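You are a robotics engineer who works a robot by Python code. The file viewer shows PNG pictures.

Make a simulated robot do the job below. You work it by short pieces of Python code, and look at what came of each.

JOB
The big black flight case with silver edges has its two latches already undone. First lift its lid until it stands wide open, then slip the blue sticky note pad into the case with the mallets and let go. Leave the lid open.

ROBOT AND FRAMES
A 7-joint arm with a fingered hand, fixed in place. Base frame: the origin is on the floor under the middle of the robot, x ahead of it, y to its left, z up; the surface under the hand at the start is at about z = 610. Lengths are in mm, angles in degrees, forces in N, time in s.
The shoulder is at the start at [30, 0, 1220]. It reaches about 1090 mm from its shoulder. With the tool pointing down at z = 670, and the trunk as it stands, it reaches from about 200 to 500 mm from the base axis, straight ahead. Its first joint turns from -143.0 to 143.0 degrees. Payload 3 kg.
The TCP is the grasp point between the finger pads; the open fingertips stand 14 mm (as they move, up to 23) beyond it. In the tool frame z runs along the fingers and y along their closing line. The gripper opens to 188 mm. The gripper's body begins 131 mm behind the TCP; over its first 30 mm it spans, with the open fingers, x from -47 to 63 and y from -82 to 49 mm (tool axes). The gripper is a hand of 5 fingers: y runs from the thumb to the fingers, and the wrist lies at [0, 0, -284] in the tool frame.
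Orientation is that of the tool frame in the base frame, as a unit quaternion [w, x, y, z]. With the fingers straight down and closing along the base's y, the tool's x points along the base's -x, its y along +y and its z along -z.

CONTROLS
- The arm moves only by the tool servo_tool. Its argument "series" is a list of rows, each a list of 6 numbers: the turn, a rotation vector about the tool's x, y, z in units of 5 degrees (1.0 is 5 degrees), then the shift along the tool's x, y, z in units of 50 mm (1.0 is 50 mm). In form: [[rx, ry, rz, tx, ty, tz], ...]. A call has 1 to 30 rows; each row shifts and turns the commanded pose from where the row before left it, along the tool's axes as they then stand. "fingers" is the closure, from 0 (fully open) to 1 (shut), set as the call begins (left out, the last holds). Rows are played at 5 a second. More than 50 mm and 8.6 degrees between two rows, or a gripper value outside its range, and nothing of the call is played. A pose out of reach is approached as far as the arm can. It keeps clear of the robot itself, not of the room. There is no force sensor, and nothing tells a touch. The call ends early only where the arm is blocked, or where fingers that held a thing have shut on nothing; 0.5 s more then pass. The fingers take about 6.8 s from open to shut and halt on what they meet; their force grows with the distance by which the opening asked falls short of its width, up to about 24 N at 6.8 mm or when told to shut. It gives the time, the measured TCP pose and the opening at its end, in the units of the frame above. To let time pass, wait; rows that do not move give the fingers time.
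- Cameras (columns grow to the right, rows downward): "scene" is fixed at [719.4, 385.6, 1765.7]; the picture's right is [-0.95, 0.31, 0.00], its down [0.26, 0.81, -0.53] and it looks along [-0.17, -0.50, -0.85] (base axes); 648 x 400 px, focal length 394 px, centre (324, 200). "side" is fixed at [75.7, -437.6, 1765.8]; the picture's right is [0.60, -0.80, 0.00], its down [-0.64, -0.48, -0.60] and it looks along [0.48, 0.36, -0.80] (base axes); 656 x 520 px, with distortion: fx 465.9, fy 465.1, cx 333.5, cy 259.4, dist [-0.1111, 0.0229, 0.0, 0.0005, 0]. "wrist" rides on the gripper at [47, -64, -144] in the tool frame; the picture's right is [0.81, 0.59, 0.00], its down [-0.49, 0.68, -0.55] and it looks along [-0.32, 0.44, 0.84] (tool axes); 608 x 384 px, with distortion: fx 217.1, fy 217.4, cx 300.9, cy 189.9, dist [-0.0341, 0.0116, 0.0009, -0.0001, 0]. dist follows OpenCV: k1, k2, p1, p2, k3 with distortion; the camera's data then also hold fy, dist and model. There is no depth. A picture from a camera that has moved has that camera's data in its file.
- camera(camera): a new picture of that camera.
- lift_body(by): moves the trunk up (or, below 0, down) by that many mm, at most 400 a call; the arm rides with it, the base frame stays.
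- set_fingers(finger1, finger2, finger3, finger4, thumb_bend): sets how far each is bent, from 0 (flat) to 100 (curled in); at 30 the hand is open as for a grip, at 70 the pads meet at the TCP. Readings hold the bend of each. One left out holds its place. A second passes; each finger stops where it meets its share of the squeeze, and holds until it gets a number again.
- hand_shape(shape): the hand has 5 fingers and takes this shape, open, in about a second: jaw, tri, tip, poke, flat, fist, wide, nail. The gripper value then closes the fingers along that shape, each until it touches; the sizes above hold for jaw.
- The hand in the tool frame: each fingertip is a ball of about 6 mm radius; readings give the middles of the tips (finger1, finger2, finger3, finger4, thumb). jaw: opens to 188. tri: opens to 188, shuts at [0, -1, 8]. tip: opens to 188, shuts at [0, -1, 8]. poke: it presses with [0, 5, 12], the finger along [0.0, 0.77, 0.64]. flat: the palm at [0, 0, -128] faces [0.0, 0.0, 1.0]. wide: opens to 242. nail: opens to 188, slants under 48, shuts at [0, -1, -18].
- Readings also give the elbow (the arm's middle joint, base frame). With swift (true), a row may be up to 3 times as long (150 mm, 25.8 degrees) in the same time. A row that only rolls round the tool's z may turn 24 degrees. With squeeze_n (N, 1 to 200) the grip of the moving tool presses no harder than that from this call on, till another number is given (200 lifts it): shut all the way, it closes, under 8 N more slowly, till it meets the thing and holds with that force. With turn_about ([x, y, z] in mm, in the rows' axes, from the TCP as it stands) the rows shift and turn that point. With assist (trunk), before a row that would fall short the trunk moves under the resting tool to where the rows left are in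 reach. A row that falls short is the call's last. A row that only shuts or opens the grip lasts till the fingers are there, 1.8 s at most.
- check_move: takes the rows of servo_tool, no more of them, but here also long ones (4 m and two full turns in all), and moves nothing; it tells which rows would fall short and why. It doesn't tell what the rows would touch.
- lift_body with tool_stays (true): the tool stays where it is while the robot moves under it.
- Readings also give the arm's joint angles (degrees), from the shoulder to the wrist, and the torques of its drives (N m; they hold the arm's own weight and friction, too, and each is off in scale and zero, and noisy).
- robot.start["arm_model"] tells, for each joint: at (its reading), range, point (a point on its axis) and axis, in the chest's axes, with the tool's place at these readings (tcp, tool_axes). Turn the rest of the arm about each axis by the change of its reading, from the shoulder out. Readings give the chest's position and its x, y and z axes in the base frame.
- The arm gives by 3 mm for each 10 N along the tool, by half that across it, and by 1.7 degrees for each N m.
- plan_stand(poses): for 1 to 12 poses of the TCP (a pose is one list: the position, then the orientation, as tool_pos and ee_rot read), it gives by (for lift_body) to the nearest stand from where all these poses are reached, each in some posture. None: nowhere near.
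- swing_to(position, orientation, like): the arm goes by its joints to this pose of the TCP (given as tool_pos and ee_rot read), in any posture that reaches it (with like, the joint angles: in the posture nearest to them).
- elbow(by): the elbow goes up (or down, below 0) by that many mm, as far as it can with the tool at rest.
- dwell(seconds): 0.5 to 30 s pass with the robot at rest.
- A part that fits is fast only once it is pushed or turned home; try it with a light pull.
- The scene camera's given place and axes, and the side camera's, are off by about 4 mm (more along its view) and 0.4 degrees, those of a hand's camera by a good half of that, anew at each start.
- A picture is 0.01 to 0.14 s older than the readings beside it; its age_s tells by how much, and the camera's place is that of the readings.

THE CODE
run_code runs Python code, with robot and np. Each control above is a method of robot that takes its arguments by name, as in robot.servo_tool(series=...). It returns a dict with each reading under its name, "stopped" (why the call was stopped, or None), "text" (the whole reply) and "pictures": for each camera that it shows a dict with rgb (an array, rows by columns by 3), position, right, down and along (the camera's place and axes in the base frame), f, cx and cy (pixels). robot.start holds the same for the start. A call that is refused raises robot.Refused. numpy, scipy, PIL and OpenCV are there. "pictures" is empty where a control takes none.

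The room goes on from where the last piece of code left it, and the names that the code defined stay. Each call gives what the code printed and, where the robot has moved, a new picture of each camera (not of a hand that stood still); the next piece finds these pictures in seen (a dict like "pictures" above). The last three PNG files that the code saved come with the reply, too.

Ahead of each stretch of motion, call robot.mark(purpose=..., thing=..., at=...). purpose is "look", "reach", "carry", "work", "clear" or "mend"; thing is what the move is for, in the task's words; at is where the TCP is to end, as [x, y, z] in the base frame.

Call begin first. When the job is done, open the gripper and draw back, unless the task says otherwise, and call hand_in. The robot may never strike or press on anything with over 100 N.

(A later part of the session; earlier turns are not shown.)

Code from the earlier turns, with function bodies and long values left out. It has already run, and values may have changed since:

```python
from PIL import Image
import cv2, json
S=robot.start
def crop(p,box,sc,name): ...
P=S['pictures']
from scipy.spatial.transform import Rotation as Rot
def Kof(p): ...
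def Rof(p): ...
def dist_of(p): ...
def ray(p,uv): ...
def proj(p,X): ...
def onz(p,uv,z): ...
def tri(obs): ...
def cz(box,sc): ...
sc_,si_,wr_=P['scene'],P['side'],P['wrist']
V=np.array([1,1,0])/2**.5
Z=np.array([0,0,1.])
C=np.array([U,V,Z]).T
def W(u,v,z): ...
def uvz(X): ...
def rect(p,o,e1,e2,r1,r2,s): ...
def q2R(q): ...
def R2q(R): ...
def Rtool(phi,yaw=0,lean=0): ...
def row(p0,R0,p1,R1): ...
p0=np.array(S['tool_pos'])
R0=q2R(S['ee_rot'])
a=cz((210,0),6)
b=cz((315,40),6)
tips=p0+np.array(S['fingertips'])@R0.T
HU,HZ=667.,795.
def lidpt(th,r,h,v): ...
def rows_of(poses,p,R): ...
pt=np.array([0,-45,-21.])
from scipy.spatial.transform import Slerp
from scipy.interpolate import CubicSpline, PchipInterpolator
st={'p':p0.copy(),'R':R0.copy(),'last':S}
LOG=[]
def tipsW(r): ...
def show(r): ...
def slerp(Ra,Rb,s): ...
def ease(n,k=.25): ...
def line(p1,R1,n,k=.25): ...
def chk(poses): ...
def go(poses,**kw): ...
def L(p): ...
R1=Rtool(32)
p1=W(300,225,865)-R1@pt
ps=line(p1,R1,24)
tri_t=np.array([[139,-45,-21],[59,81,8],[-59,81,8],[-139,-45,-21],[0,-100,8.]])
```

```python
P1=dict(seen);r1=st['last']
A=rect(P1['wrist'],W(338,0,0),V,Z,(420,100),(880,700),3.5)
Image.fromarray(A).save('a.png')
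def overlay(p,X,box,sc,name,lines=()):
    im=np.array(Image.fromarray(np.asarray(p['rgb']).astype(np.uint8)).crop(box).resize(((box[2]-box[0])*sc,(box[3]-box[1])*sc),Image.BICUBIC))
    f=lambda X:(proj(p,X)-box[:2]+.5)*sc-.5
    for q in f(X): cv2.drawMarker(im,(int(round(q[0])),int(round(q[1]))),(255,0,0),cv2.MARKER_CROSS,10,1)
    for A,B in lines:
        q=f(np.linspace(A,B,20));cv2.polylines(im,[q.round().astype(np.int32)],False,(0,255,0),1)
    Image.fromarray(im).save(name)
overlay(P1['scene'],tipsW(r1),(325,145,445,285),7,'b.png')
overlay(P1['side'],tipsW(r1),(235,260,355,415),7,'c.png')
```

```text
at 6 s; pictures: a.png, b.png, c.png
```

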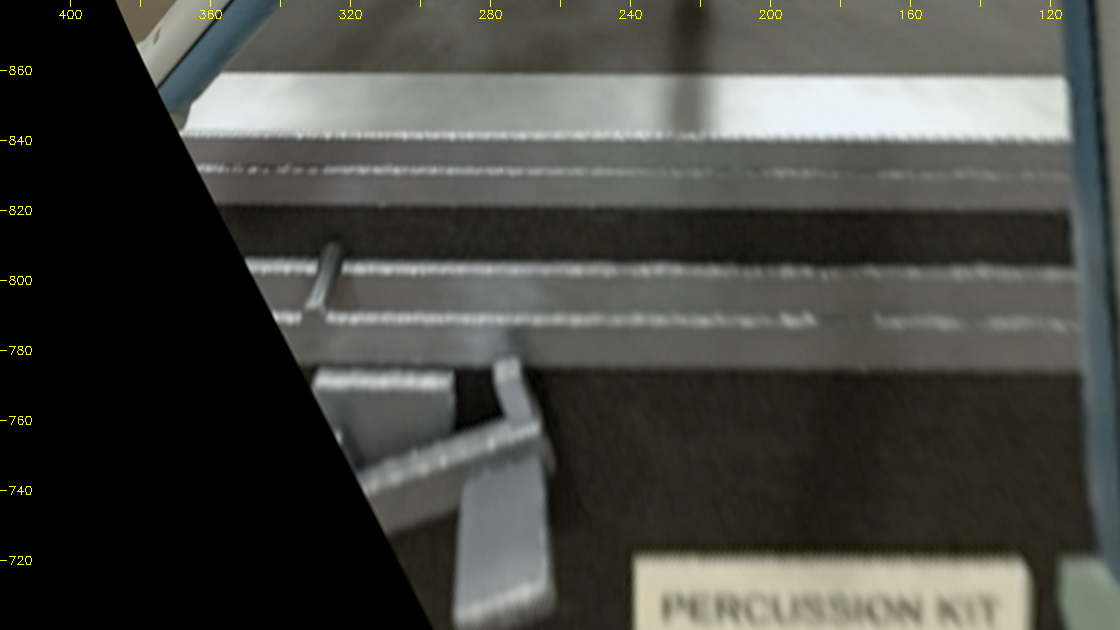

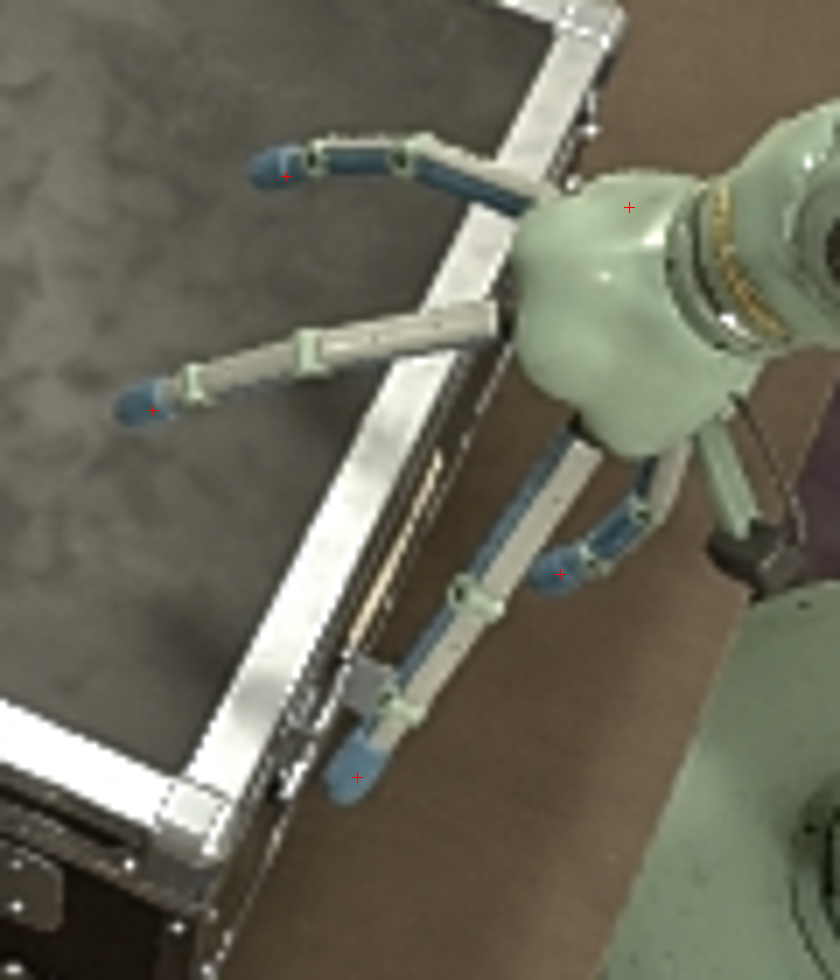

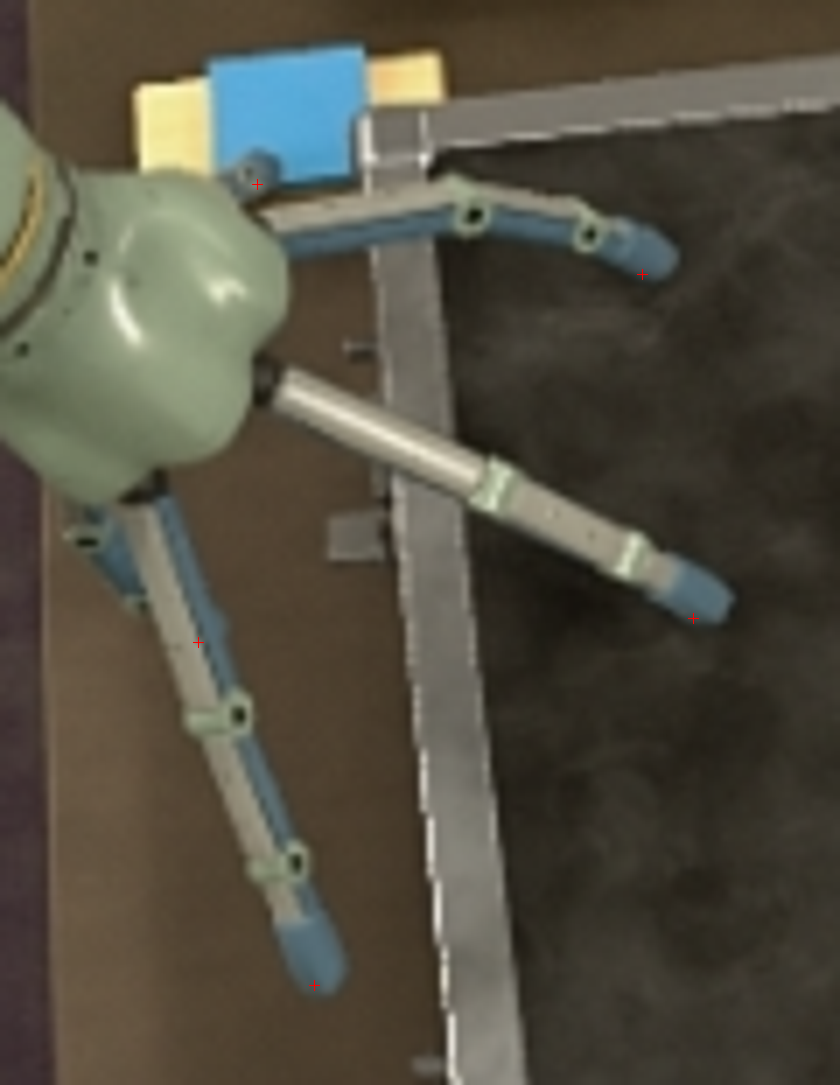

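```python
pt=np.array([0,-44.2,-19.])
R1=Rtool(34)
pa=st['p'].copy();pb=W(321,225,815)-R1@pt;pm=W(308,225,822)-R1@pt
ps=[((1-s)**2*pa+2*s*(1-s)*pm+s*s*pb,slerp(st['R'],R1,s)) for s in ease(7,.3)]
if chk(ps):
    robot.mark(purpose='reach',thing='lid of the black flight case',at=L(pb))
    r2=go(ps)
    P2={k:robot.camera(camera=k)['pictures'][k] for k in ('scene','side','wrist')}
    Image.fromarray(np.vstack([rect(p['wrist'],W(335,0,0),V,Z,(420,100),(880,700),3.5) for p in (P1,P2)])).save('a.png')
    overlay(P2['scene'],tipsW(r2),(325,145,445,285),7,'b.png')
    overlay(P2['side'],tipsW(r2),(235,260,355,415),7,'c.png')
    print(uvz(P1['wrist']['position']),uvz(P2['wrist']['position']))
```

```text
max step 0.4077669902912663 12.776558982443703
every row is in reach
stopped None t 8.1 tcp uvz [369.25 226.27 823.7 ] err [ 0.98  1.27 -0.26] rot err [-0.04  0.16 -0.09]
  opening 188.1
  bend [0.0, 30.0, 30.0, 0.0, 30.0]
  fingertips [[139.2, -44.2, -18.6], [59.4, 80.6, 8.4], [-59.7, 80.5, 7.9], [-139.2, -44.1, -19.4], [-0.4, -99.8, 7.8]]
  joint angles [-20.6, 27.1, 29.7, 31.4, 10.7, -21.9, -3.5]
  joint torques [-0.76, -7.52, -0.17, 1.26, 0.27, -0.69, 0.17]
  elbow [342.3, -40.2, 1277.3]
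  trunk travel left (down, up) [-328.0, 162.0]
  tips uvz [[321.8, 365.4, 814.6], [440.6, 285.8, 861.9], [440.6, 166.7, 862.1], [322.2, 87.0, 814.9], [290.9, 225.7, 761.4]]
[219.27 274.43 960.  ] [235.18 272.66 908.2 ]
at 8 s; pictures: scene, wrist, side, a.png, b.png, c.png
```

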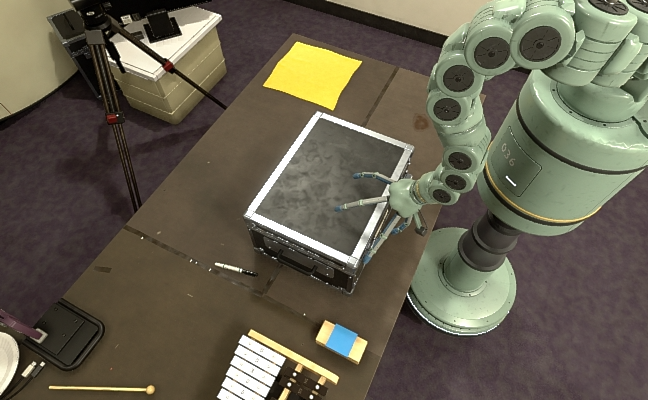

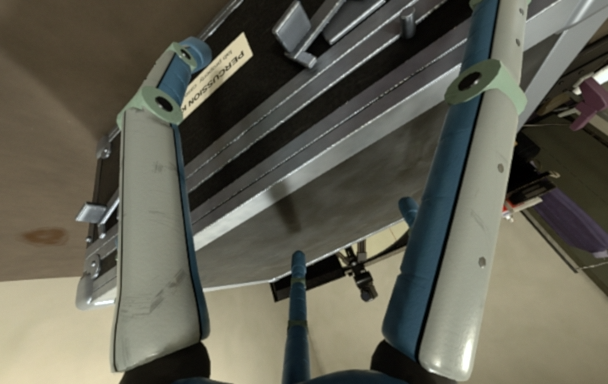

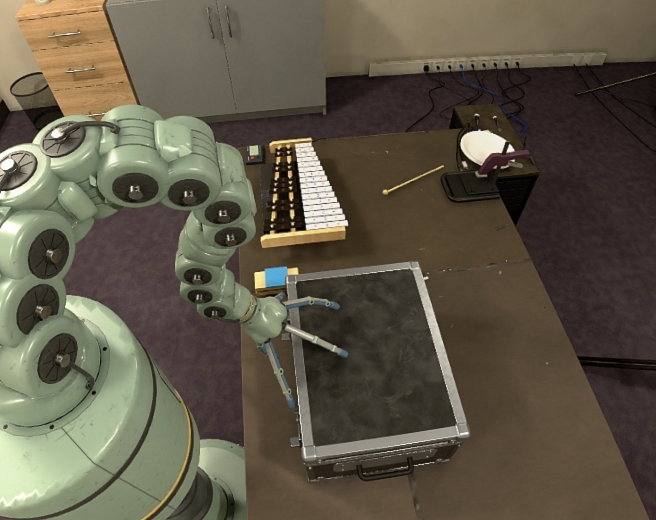

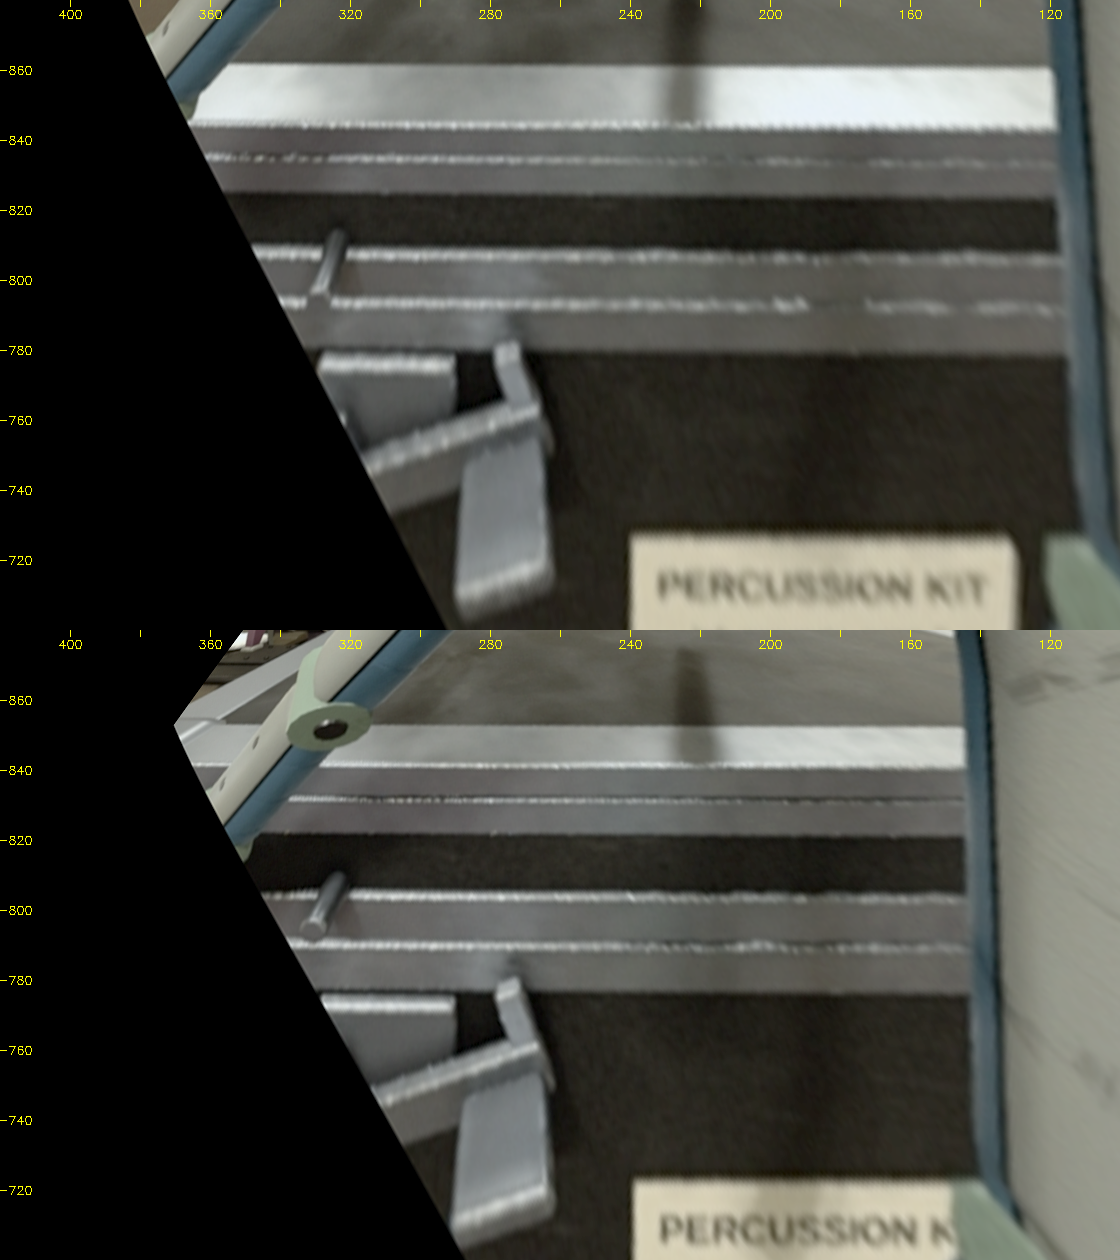

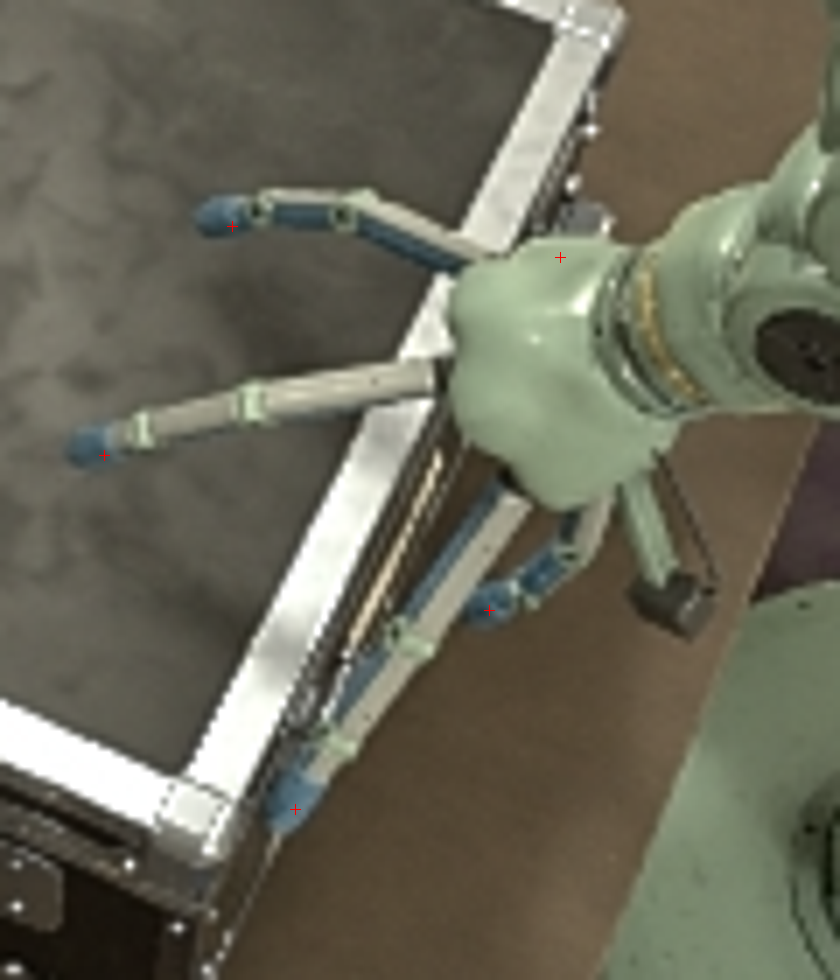

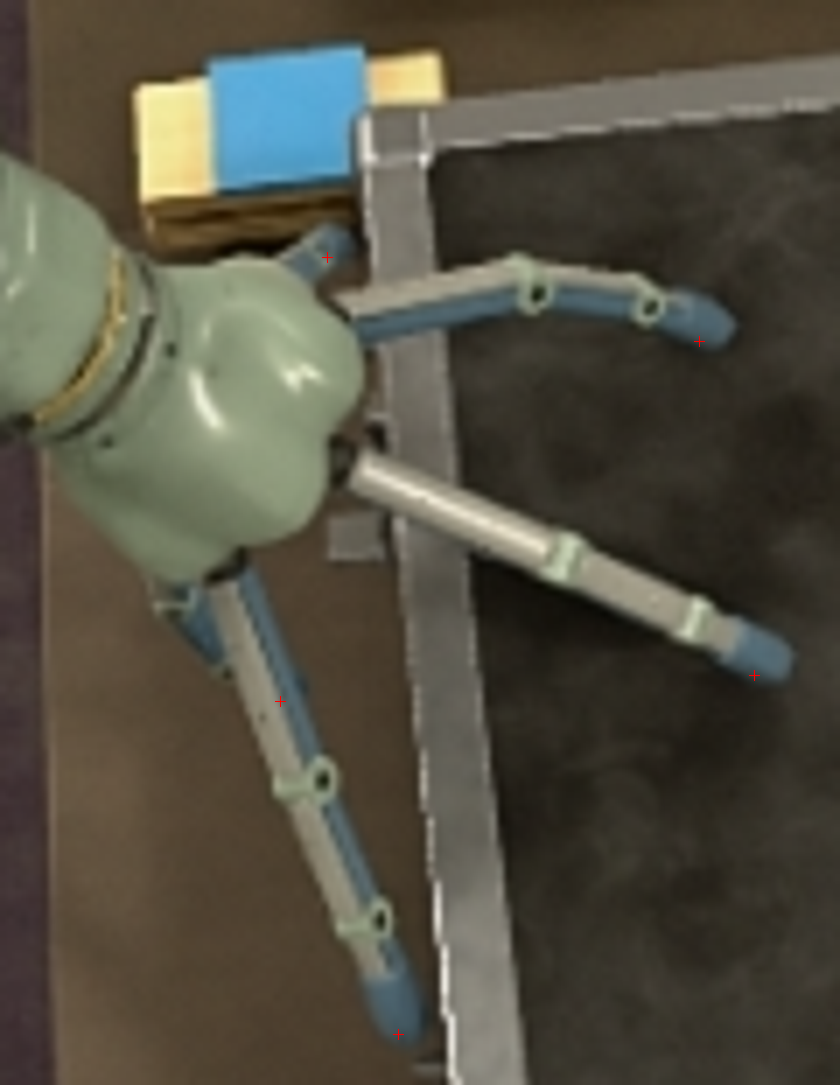

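```python
pb=W(333,225,815)-R1@pt
robot.mark(purpose='work',thing='lid of the black flight case',at=L(pb))
r3=go(line(pb,R1,4))
P3={k:robot.camera(camera=k)['pictures'][k] for k in ('scene','side','wrist')}
Image.fromarray(np.vstack([rect(p['wrist'],W(335,0,0),V,Z,(420,100),(880,700),3.5) for p in (P2,P3)])).save('a.png')
overlay(P3['side'],tipsW(r3),(235,260,355,415),7,'c.png')
```

```text
stopped None t 9.4 tcp uvz [378.44 224.86 823.4 ] err [-1.82 -0.14 -0.56] rot err [ 0.18 -0.02 -0.1 ]
  opening 187.4
  bend [0.0, 30.0, 30.0, 0.0, 30.0]
  fingertips [[139.2, -44.2, -18.6], [59.4, 80.6, 8.4], [-59.7, 80.5, 7.9], [-139.8, -44.6, -20.1], [-0.4, -99.8, 7.8]]
  joint angles [-20.0, 27.0, 29.5, 30.9, 11.0, -21.2, -4.0]
  joint torques [-0.08, -9.96, -0.35, -5.08, 0.07, -4.92, 0.08]
  elbow [345.7, -44.7, 1278.5]
  trunk travel left (down, up) [-328.0, 162.0]
  tips uvz [[331.2, 364.0, 814.1], [450.0, 284.4, 861.2], [449.8, 165.3, 861.7], [330.4, 85.0, 815.4], [299.9, 224.3, 761.4]]
at 9 s; pictures: scene, wrist, side, a.png, c.png
```

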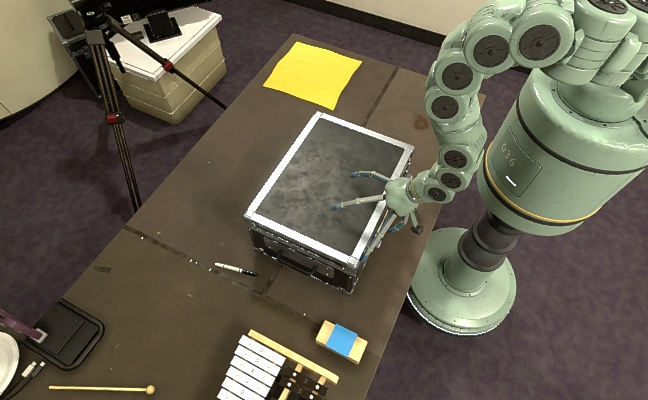

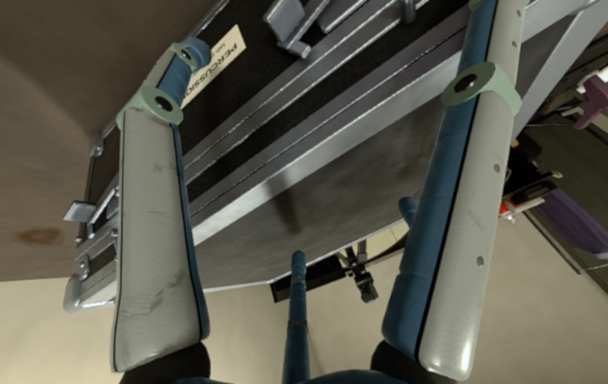

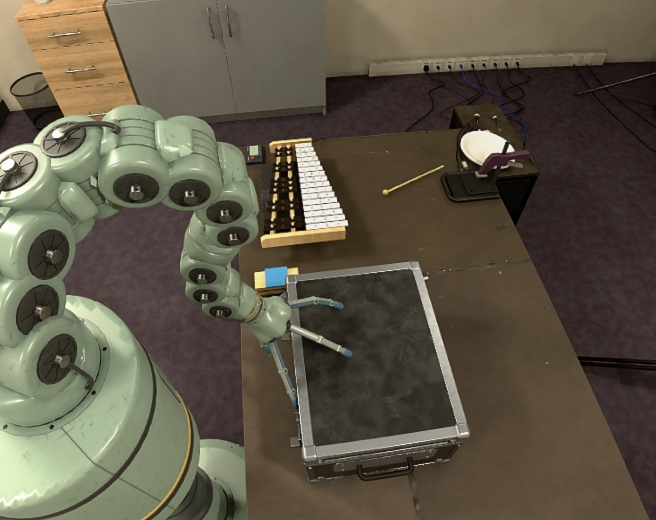

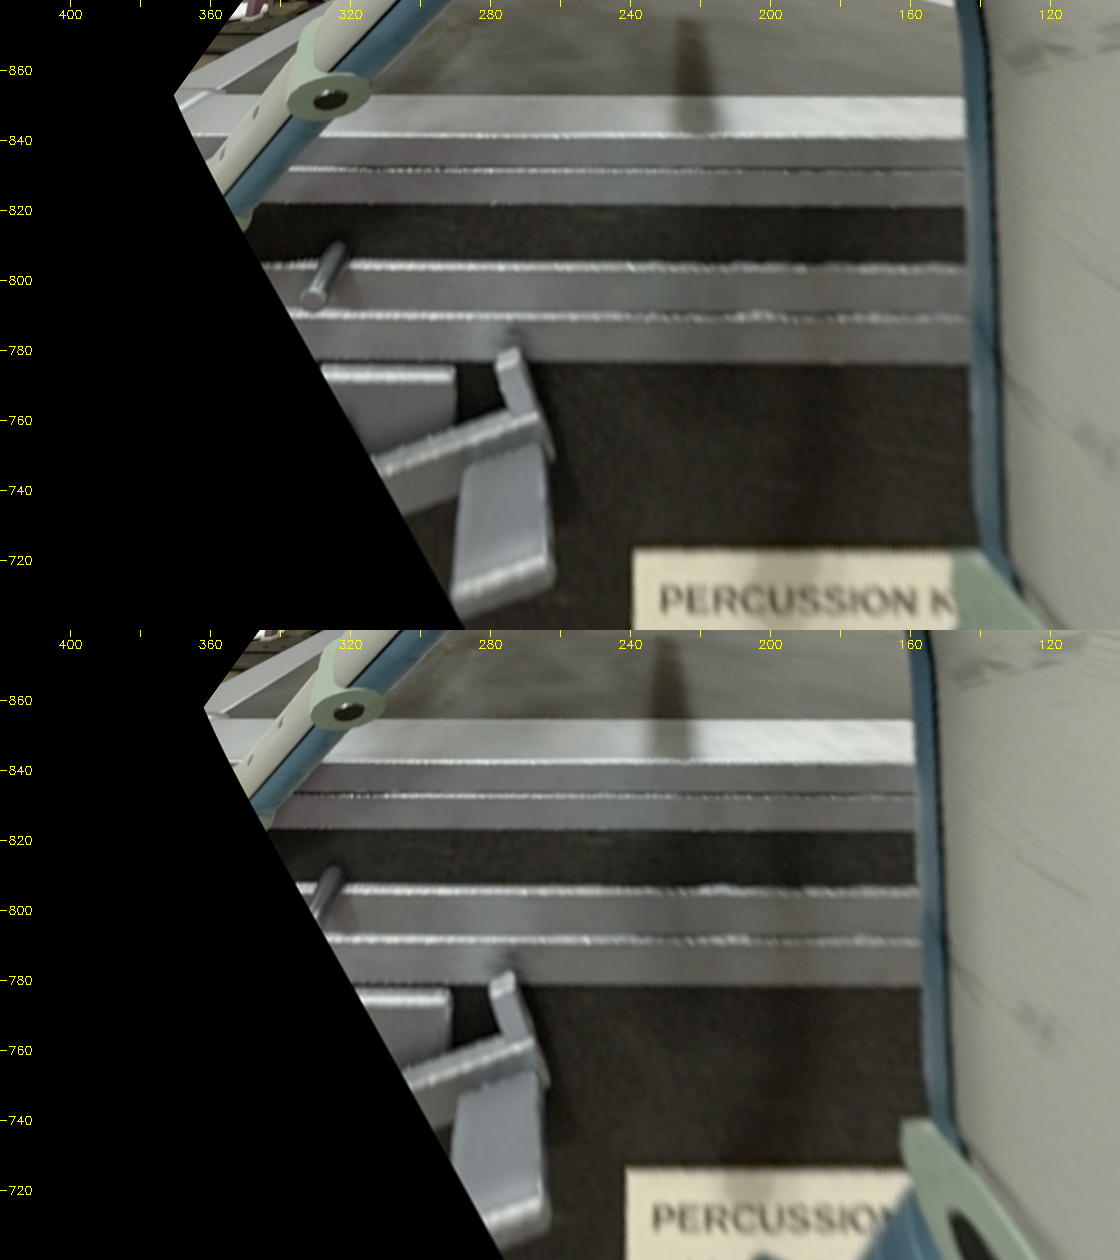

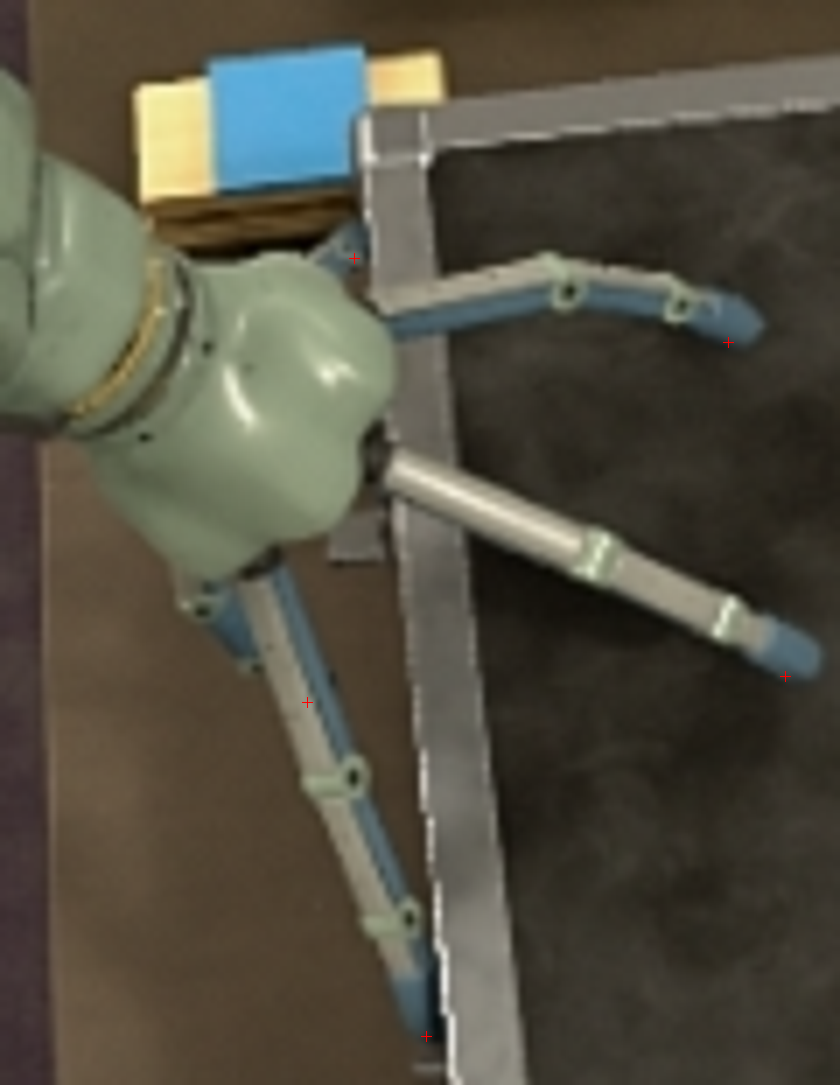

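```python
HU,HZ=668.,790.
def arcpose(th,extra=0.): return (lidpt(th,335-0.03*th-extra,25,225)-R1@pt,R1)
ps=[arcpose(26*s) for s in ease(14)]
if chk(ps):
    robot.mark(purpose='work',thing='lid of the black flight case',at=L(ps[-1][0]))
    r4=go(ps,fingers=0.3)
    P4={k:robot.camera(camera=k)['pictures'][k] for k in ('scene','side','wrist')}
    overlay(P4['scene'],tipsW(r4),(225,90,445,310),4,'b.png')
    overlay(P4['side'],tipsW(r4),(235,200,495,500),4,'c.png')
```

```text
max step 9.337505176290907e-16 14.419017714041352
every row is in reach
stopped None t 12.8 tcp uvz [425.61 226.2  967.  ] err [-0.22  1.2  -0.95] rot err [-0.29  0.14  0.02]
  opening 131.4
  bend [0.0, 42.0, 42.0, 0.0, 42.0]
  fingertips [[139.6, -44.7, -17.9], [42.6, 57.8, 8.4], [-42.7, 57.8, 8.1], [-138.2, -44.9, -19.1], [0.4, -72.0, 8.1]]
  joint angles [0.4, 17.3, 20.8, 35.4, 28.5, -20.7, -20.8]
  joint torques [-0.73, -8.69, -1.03, 0.43, 0.01, -0.74, 0.19]
  elbow [333.5, -98.2, 1421.5]
  trunk travel left (down, up) [-328.0, 162.0]
  tips uvz [[378.4, 365.8, 956.9], [478.0, 268.8, 992.7], [478.0, 183.5, 992.8], [377.9, 88.0, 957.2], [370.7, 226.6, 919.7]]
at 13 s; pictures: scene, wrist, side, b.png, c.png
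```

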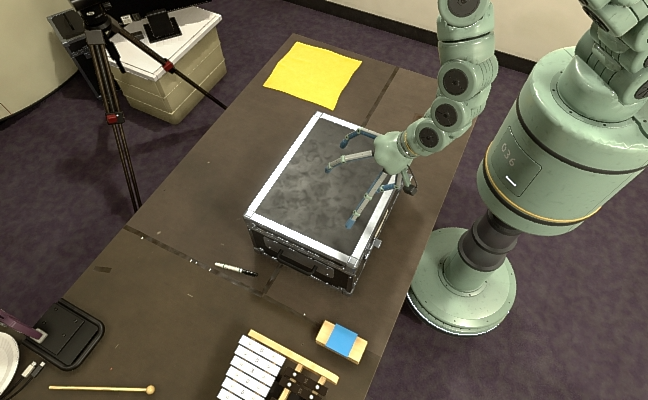

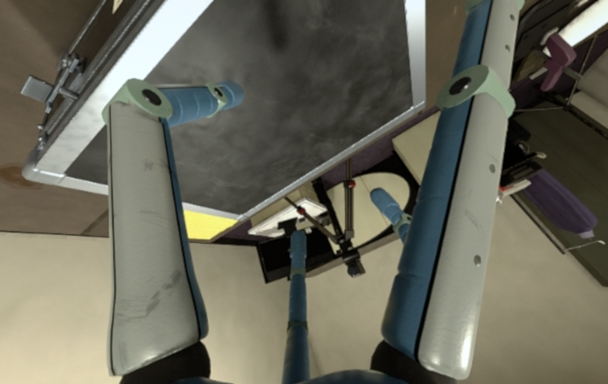

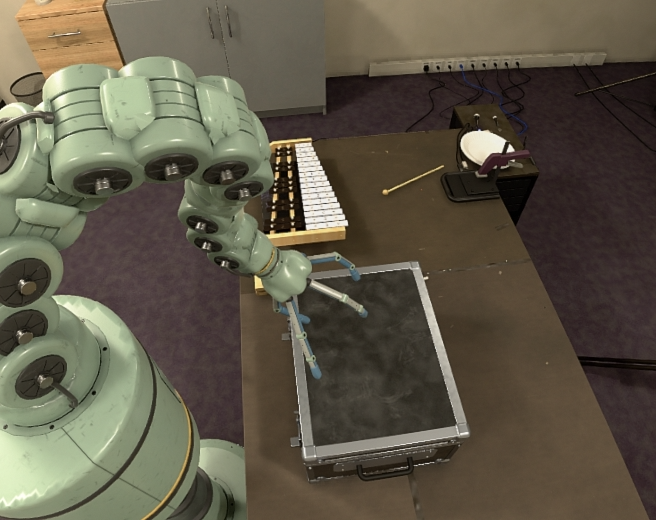

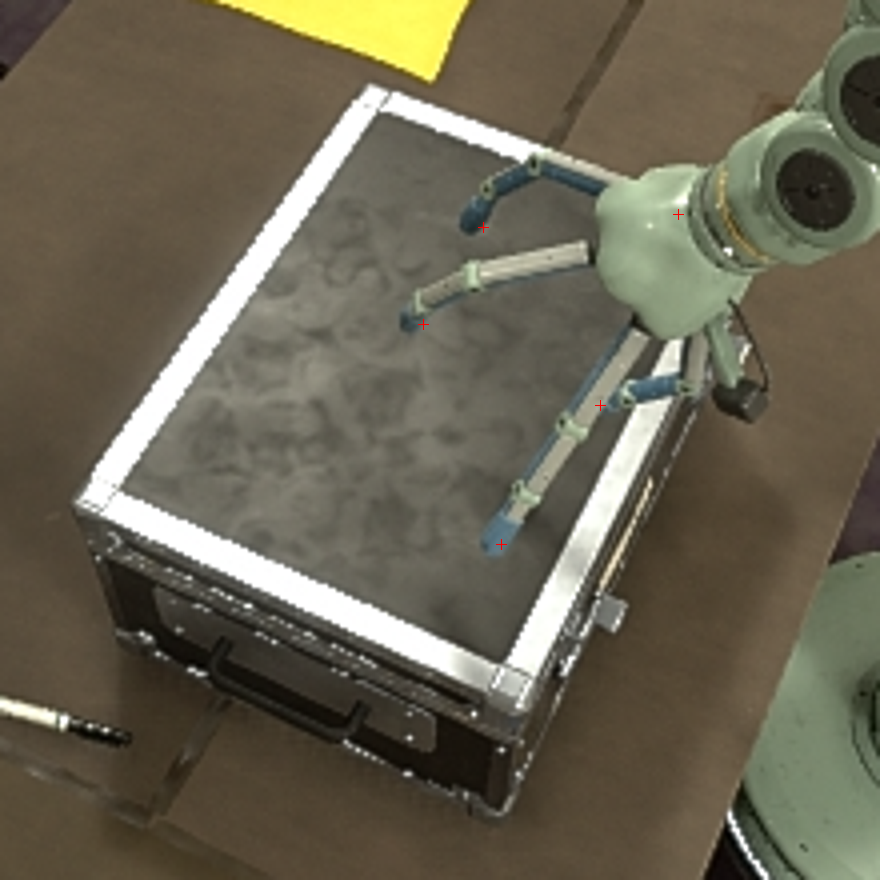

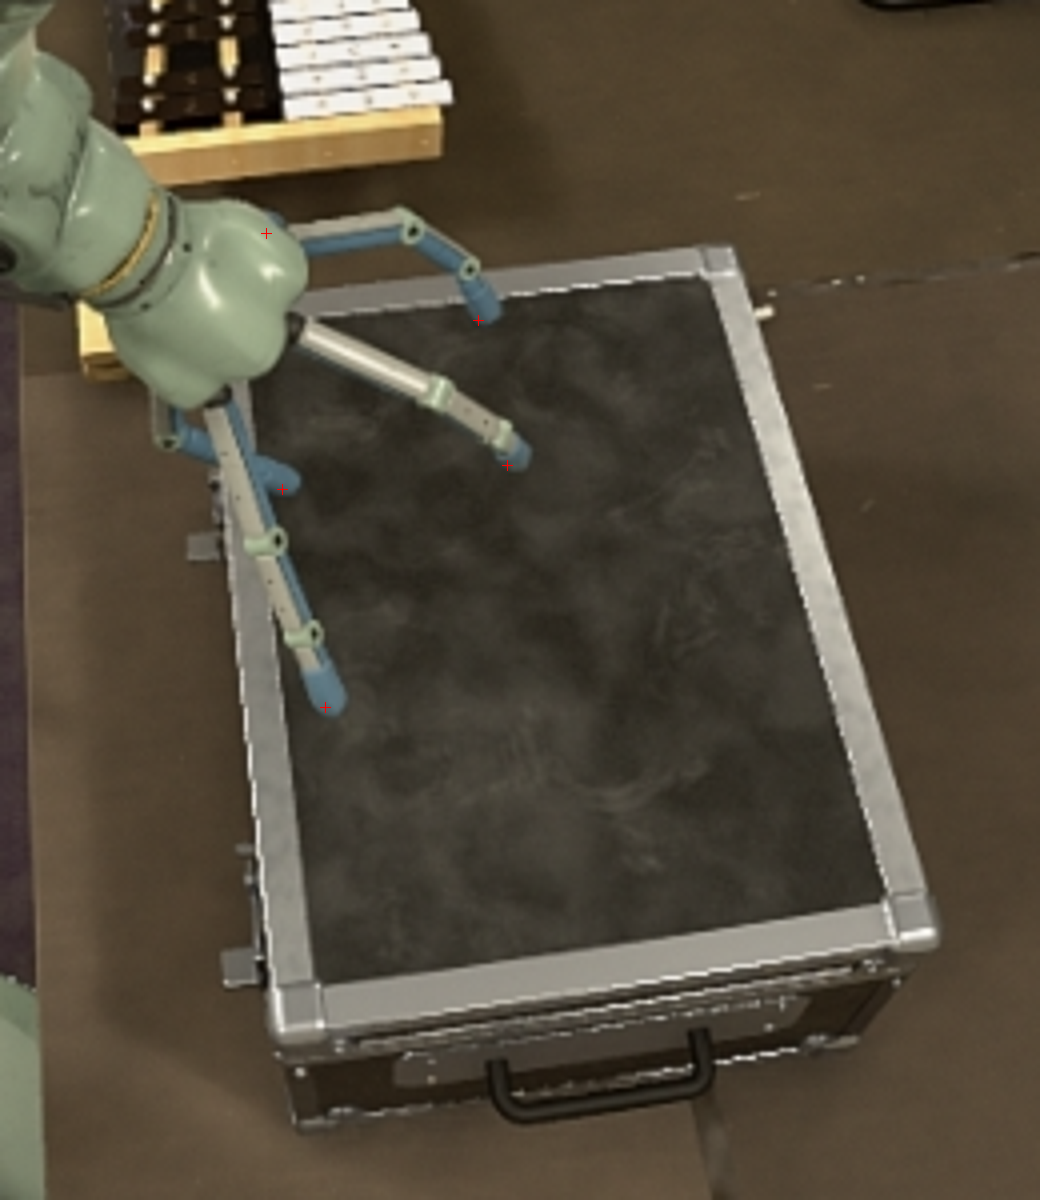

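```python
def shift(pa,pb,box):
    g=lambda p:cv2.cvtColor(np.asarray(p['rgb']).astype(np.uint8),cv2.COLOR_RGB2GRAY)[box[1]:box[3],box[0]:box[2]].astype(np.float32)
    M=np.eye(2,3,dtype=np.float32);cc,M=cv2.findTransformECC(g(pa),g(pb),M,cv2.MOTION_TRANSLATION);return M[:,2],round(cc,3)
for n,Q in (('pressed',P3),('now',P4)):
    print(n,shift(P['side'],Q['side'],(288,425,340,485)),shift(P['side'],Q['side'],(420,410,475,470)),shift(P['scene'],Q['scene'],(240,200,290,260)))
def path(keys,n,k=.2,wrot=3.):
    keys=[(st['p'],st['R'])]+keys
    d=[0]+[np.linalg.norm(b[0]-a[0])+wrot*np.degrees(Rot.from_matrix(a[1].T@b[1]).magnitude()) for a,b in zip(keys,keys[1:])]
    t=np.cumsum(np.array(d)**.7);t/=t[-1]
    f=PchipInterpolator(t,np.array([uvz(q[0]) for q in keys]));g=Slerp(t,Rot.from_matrix([q[1] for q in keys]))
    return [(C@f(s),g(s).as_matrix()) for s in np.minimum(ease(n,k),1)]
R1=Rtool(40)
keys=[(W(318,226,880)-Rtool(35)@pt,Rtool(35)),(W(318,227,818)-R1@pt,R1),(W(328,225,804)-R1@pt,R1),(W(329,216.5,797.5)-R1@pt,R1)]
ps=path(keys,18);ps+=[(W(u,216.5,797.5)-R1@pt,R1) for u in (332,334.5,335.3)]
tri_t=np.array([[139,-44,-19],[59,81,8],[-59,81,8],[-139,-44,-19],[0,-72,8.]])
for p,R in ps: print(uvz(p+tri_t@R.T)[[2,3,4]].round().tolist())
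chk(ps)
```

```text
pressed (array([0.  , 0.01], dtype=float32), 1.0) (array([0.1 , 0.04], dtype=float32), 0.998) (array([ 0.01, -0.01], dtype=float32), 1.0)
now (array([-0.01,  0.02], dtype=float32), 1.0) (array([0.07, 0.04], dtype=float32), 0.998) (array([-0.,  0.], dtype=float32), 1.0)
[[495.0, 166.0, 1005.0], [377.0, 86.0, 957.0], [369.0, 225.0, 919.0]]
[[489.0, 166.0, 1000.0], [371.0, 86.0, 952.0], [363.0, 225.0, 914.0]]
[[479.0, 166.0, 991.0], [361.0, 86.0, 943.0], [353.0, 225.0, 905.0]]
[[466.0, 166.0, 979.0], [348.0, 86.0, 931.0], [340.0, 225.0, 893.0]]
[[455.0, 166.0, 967.0], [336.0, 86.0, 918.0], [329.0, 225.0, 880.0]]
[[445.0, 167.0, 955.0], [327.0, 87.0, 906.0], [319.0, 226.0, 868.0]]
[[439.0, 167.0, 943.0], [321.0, 87.0, 893.0], [313.0, 226.0, 855.0]]
[[436.0, 167.0, 931.0], [318.0, 87.0, 881.0], [311.0, 226.0, 843.0]]
[[435.0, 167.0, 920.0], [318.0, 87.0, 868.0], [311.0, 226.0, 830.0]]
[[434.0, 167.0, 908.0], [318.0, 87.0, 855.0], [312.0, 226.0, 817.0]]
[[433.0, 168.0, 897.0], [318.0, 88.0, 842.0], [312.0, 227.0, 803.0]]
[[432.0, 168.0, 887.0], [318.0, 88.0, 830.0], [313.0, 227.0, 791.0]]
[[431.0, 168.0, 878.0], [318.0, 88.0, 819.0], [314.0, 227.0, 780.0]]
[[436.0, 167.0, 870.0], [323.0, 87.0, 810.0], [319.0, 226.0, 772.0]]
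[[441.0, 166.0, 863.0], [328.0, 86.0, 804.0], [324.0, 225.0, 765.0]]
[[442.0, 162.0, 860.0], [329.0, 82.0, 800.0], [325.0, 221.0, 761.0]]
[[442.0, 159.0, 858.0], [329.0, 79.0, 798.0], [325.0, 218.0, 760.0]]
[[442.0, 157.0, 857.0], [329.0, 77.0, 798.0], [325.0, 216.0, 759.0]]
[[445.0, 158.0, 857.0], [332.0, 77.0, 798.0], [328.0, 216.0, 759.0]]
[[448.0, 158.0, 857.0], [335.0, 77.0, 798.0], [331.0, 216.0, 759.0]]
[[449.0, 158.0, 857.0], [335.0, 77.0, 798.0], [331.0, 216.0, 759.0]]
max step 1.0009007897389555 17.74675470770693
every row is in reach
at 13 s; pictures: scene, wrist, side
```

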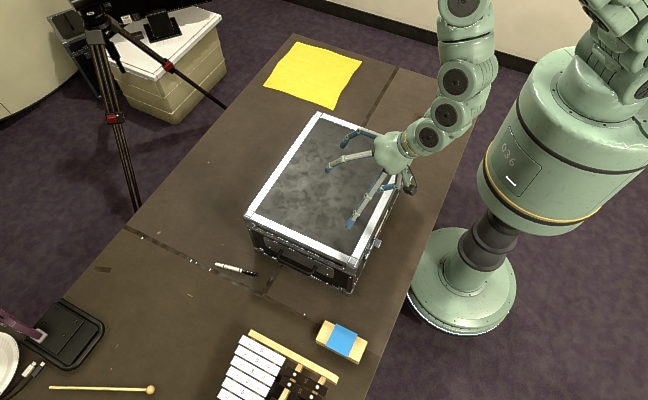

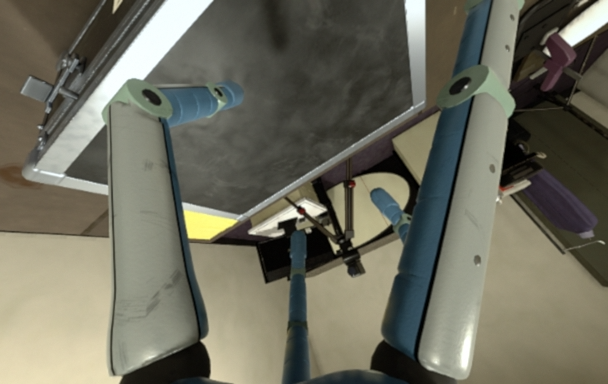

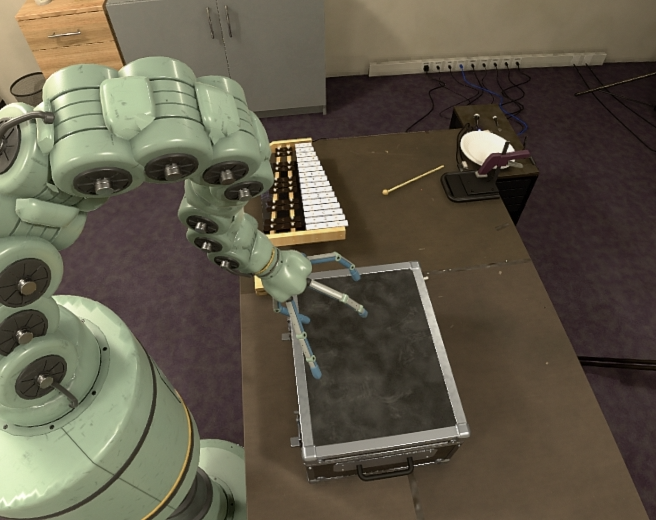

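```python
robot.mark(purpose='mend',thing='lid of the black flight case',at=L(ps[-1][0]))
r5=go(ps,fingers=0.0)
def pics(): return {k:robot.camera(camera=k)['pictures'][k] for k in ('scene','side','wrist')}
P5=pics()
Image.fromarray(np.vstack([rect(p['wrist'],W(338,0,0),V,Z,(420,100),(880,700),3.5) for p in (P3,P5)])).save('a.png')
overlay(P5['side'],tipsW(r5),(255,350,335,460),9,'c.png')
print(shift(P['side'],P5['side'],(300,435,350,485)),shift(P['side'],P5['side'],(420,410,475,470)),shift(P['scene'],P5['scene'],(240,200,290,260)))
```

```text
stopped None t 17.0 tcp uvz [377.74 217.79 811.4 ] err [-3.64  1.29  0.04] rot err [0.38 0.15 0.44]
  opening 187.8
  bend [0.0, 30.0, 30.0, 0.0, 30.0]
  fingertips [[140.2, -44.9, -19.6], [59.8, 81.5, 8.0], [-58.6, 81.0, 7.6], [-138.0, -44.6, -17.5], [0.0, -100.1, 7.5]]
  joint angles [-28.1, 29.7, 28.3, 30.2, 11.8, -23.2, 8.6]
  joint torques [1.06, -6.55, 2.48, -8.87, 1.3, -9.35, -0.07]
  elbow [343.1, -0.8, 1246.6]
  trunk travel left (down, up) [-328.0, 162.0]
  tips uvz [[331.2, 358.3, 798.8], [445.9, 277.0, 857.6], [444.7, 158.6, 856.8], [331.7, 80.1, 795.5], [305.4, 218.6, 741.8]]
(array([0.03, 0.01], dtype=float32), 1.0) (array([0.09, 0.05], dtype=float32), 0.998) (array([ 0.  , -0.01], dtype=float32), 1.0)
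at 17 s; pictures: scene, wrist, side, a.png, c.png
```

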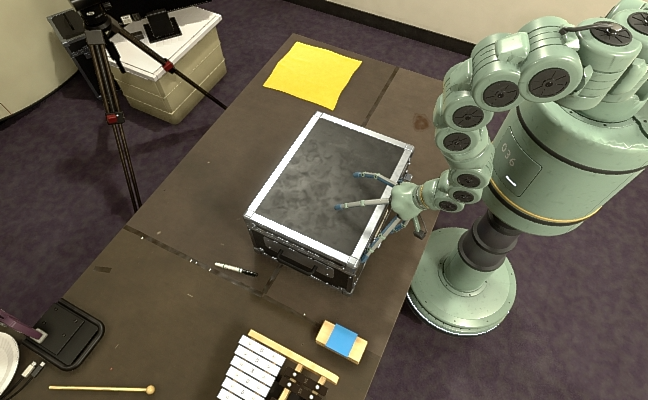

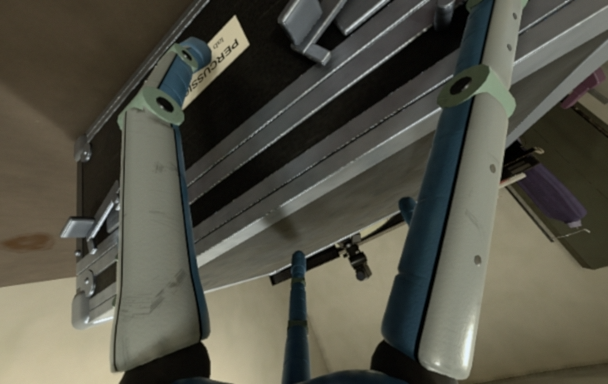

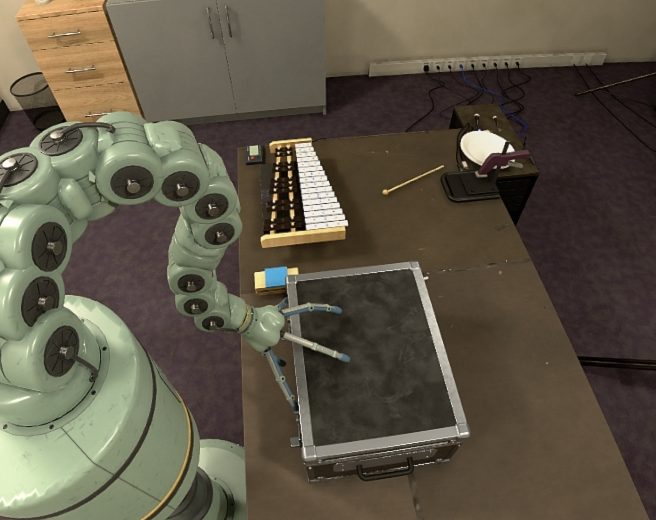

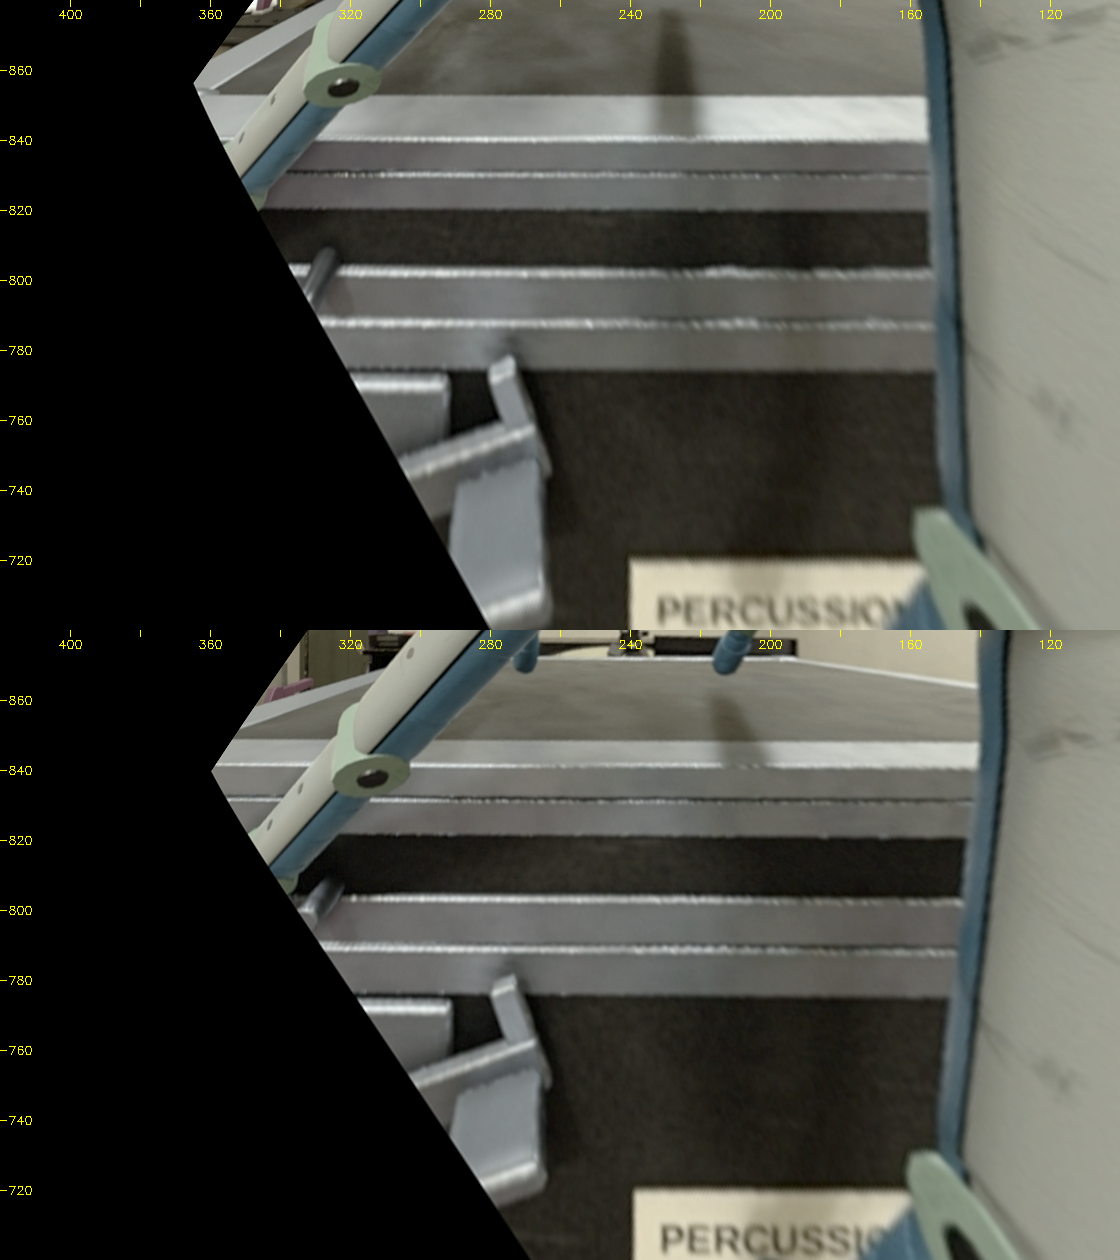

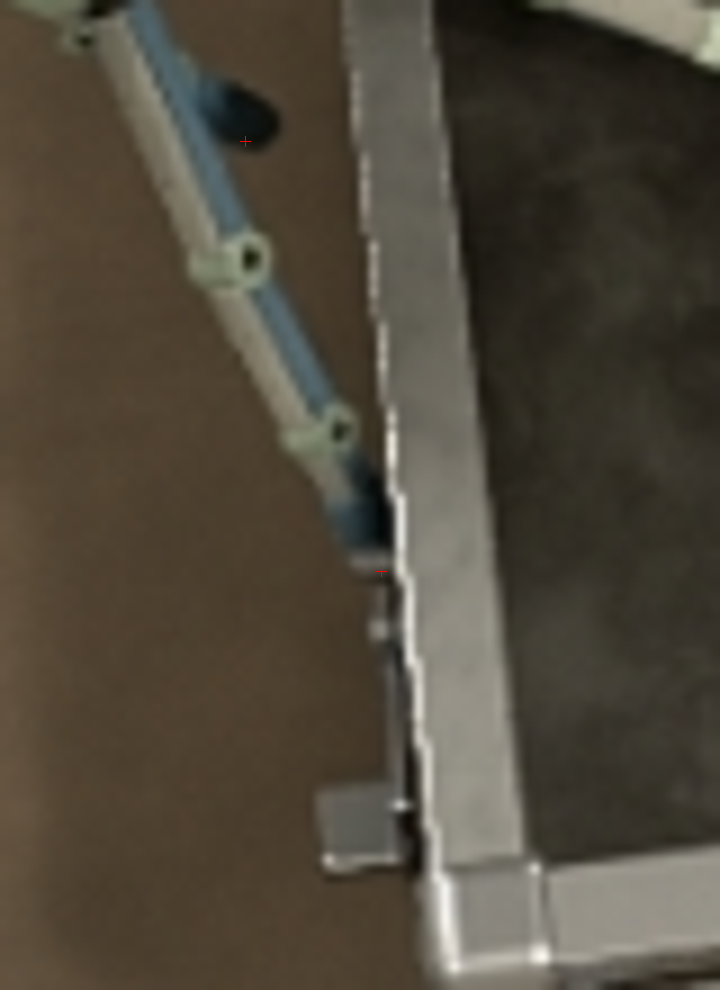

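```python
HU,HZ=668.,788.
def arcpose(th,extra=0.): return (lidpt(th,332.7-extra,9.5,216.5)-R1@pt,R1)
ps=[arcpose(3.2*s) for s in ease(5)]
robot.mark(purpose='work',thing='lid of the black flight case',at=L(ps[-1][0]))
r6=go(ps);P6=pics()
Image.fromarray(np.vstack([rect(p['wrist'],W(338,0,0),V,Z,(420,100),(880,700),3.5) for p in (P5,P6)])).save('a.png')
overlay(P6['side'],tipsW(r6),(255,350,335,460),9,'c.png')
```

```text
stopped None t 18.5 tcp uvz [376.96 218.85 827.5 ] err [-5.46  2.35 -2.41] rot err [0.25 0.53 1.07]
  opening 187.8
  bend [0.0, 30.0, 30.0, 0.0, 30.0]
  fingertips [[140.2, -44.9, -19.6], [59.8, 81.5, 8.0], [-58.6, 81.0, 7.6], [-136.8, -43.9, -17.5], [0.0, -100.1, 7.5]]
  joint angles [-22.3, 28.5, 27.6, 31.8, 10.6, -24.7, 5.1]
  joint torques [0.62, -10.75, 0.04, -13.28, 1.19, -13.0, -0.58]
  elbow [344.8, -21.0, 1261.8]
  trunk travel left (down, up) [-328.0, 162.0]
  tips uvz [[331.1, 359.7, 816.5], [445.2, 277.2, 874.6], [443.6, 158.8, 872.3], [330.9, 82.7, 810.3], [304.8, 220.8, 757.7]]
at 19 s; pictures: scene, wrist, side, a.png, c.png
```

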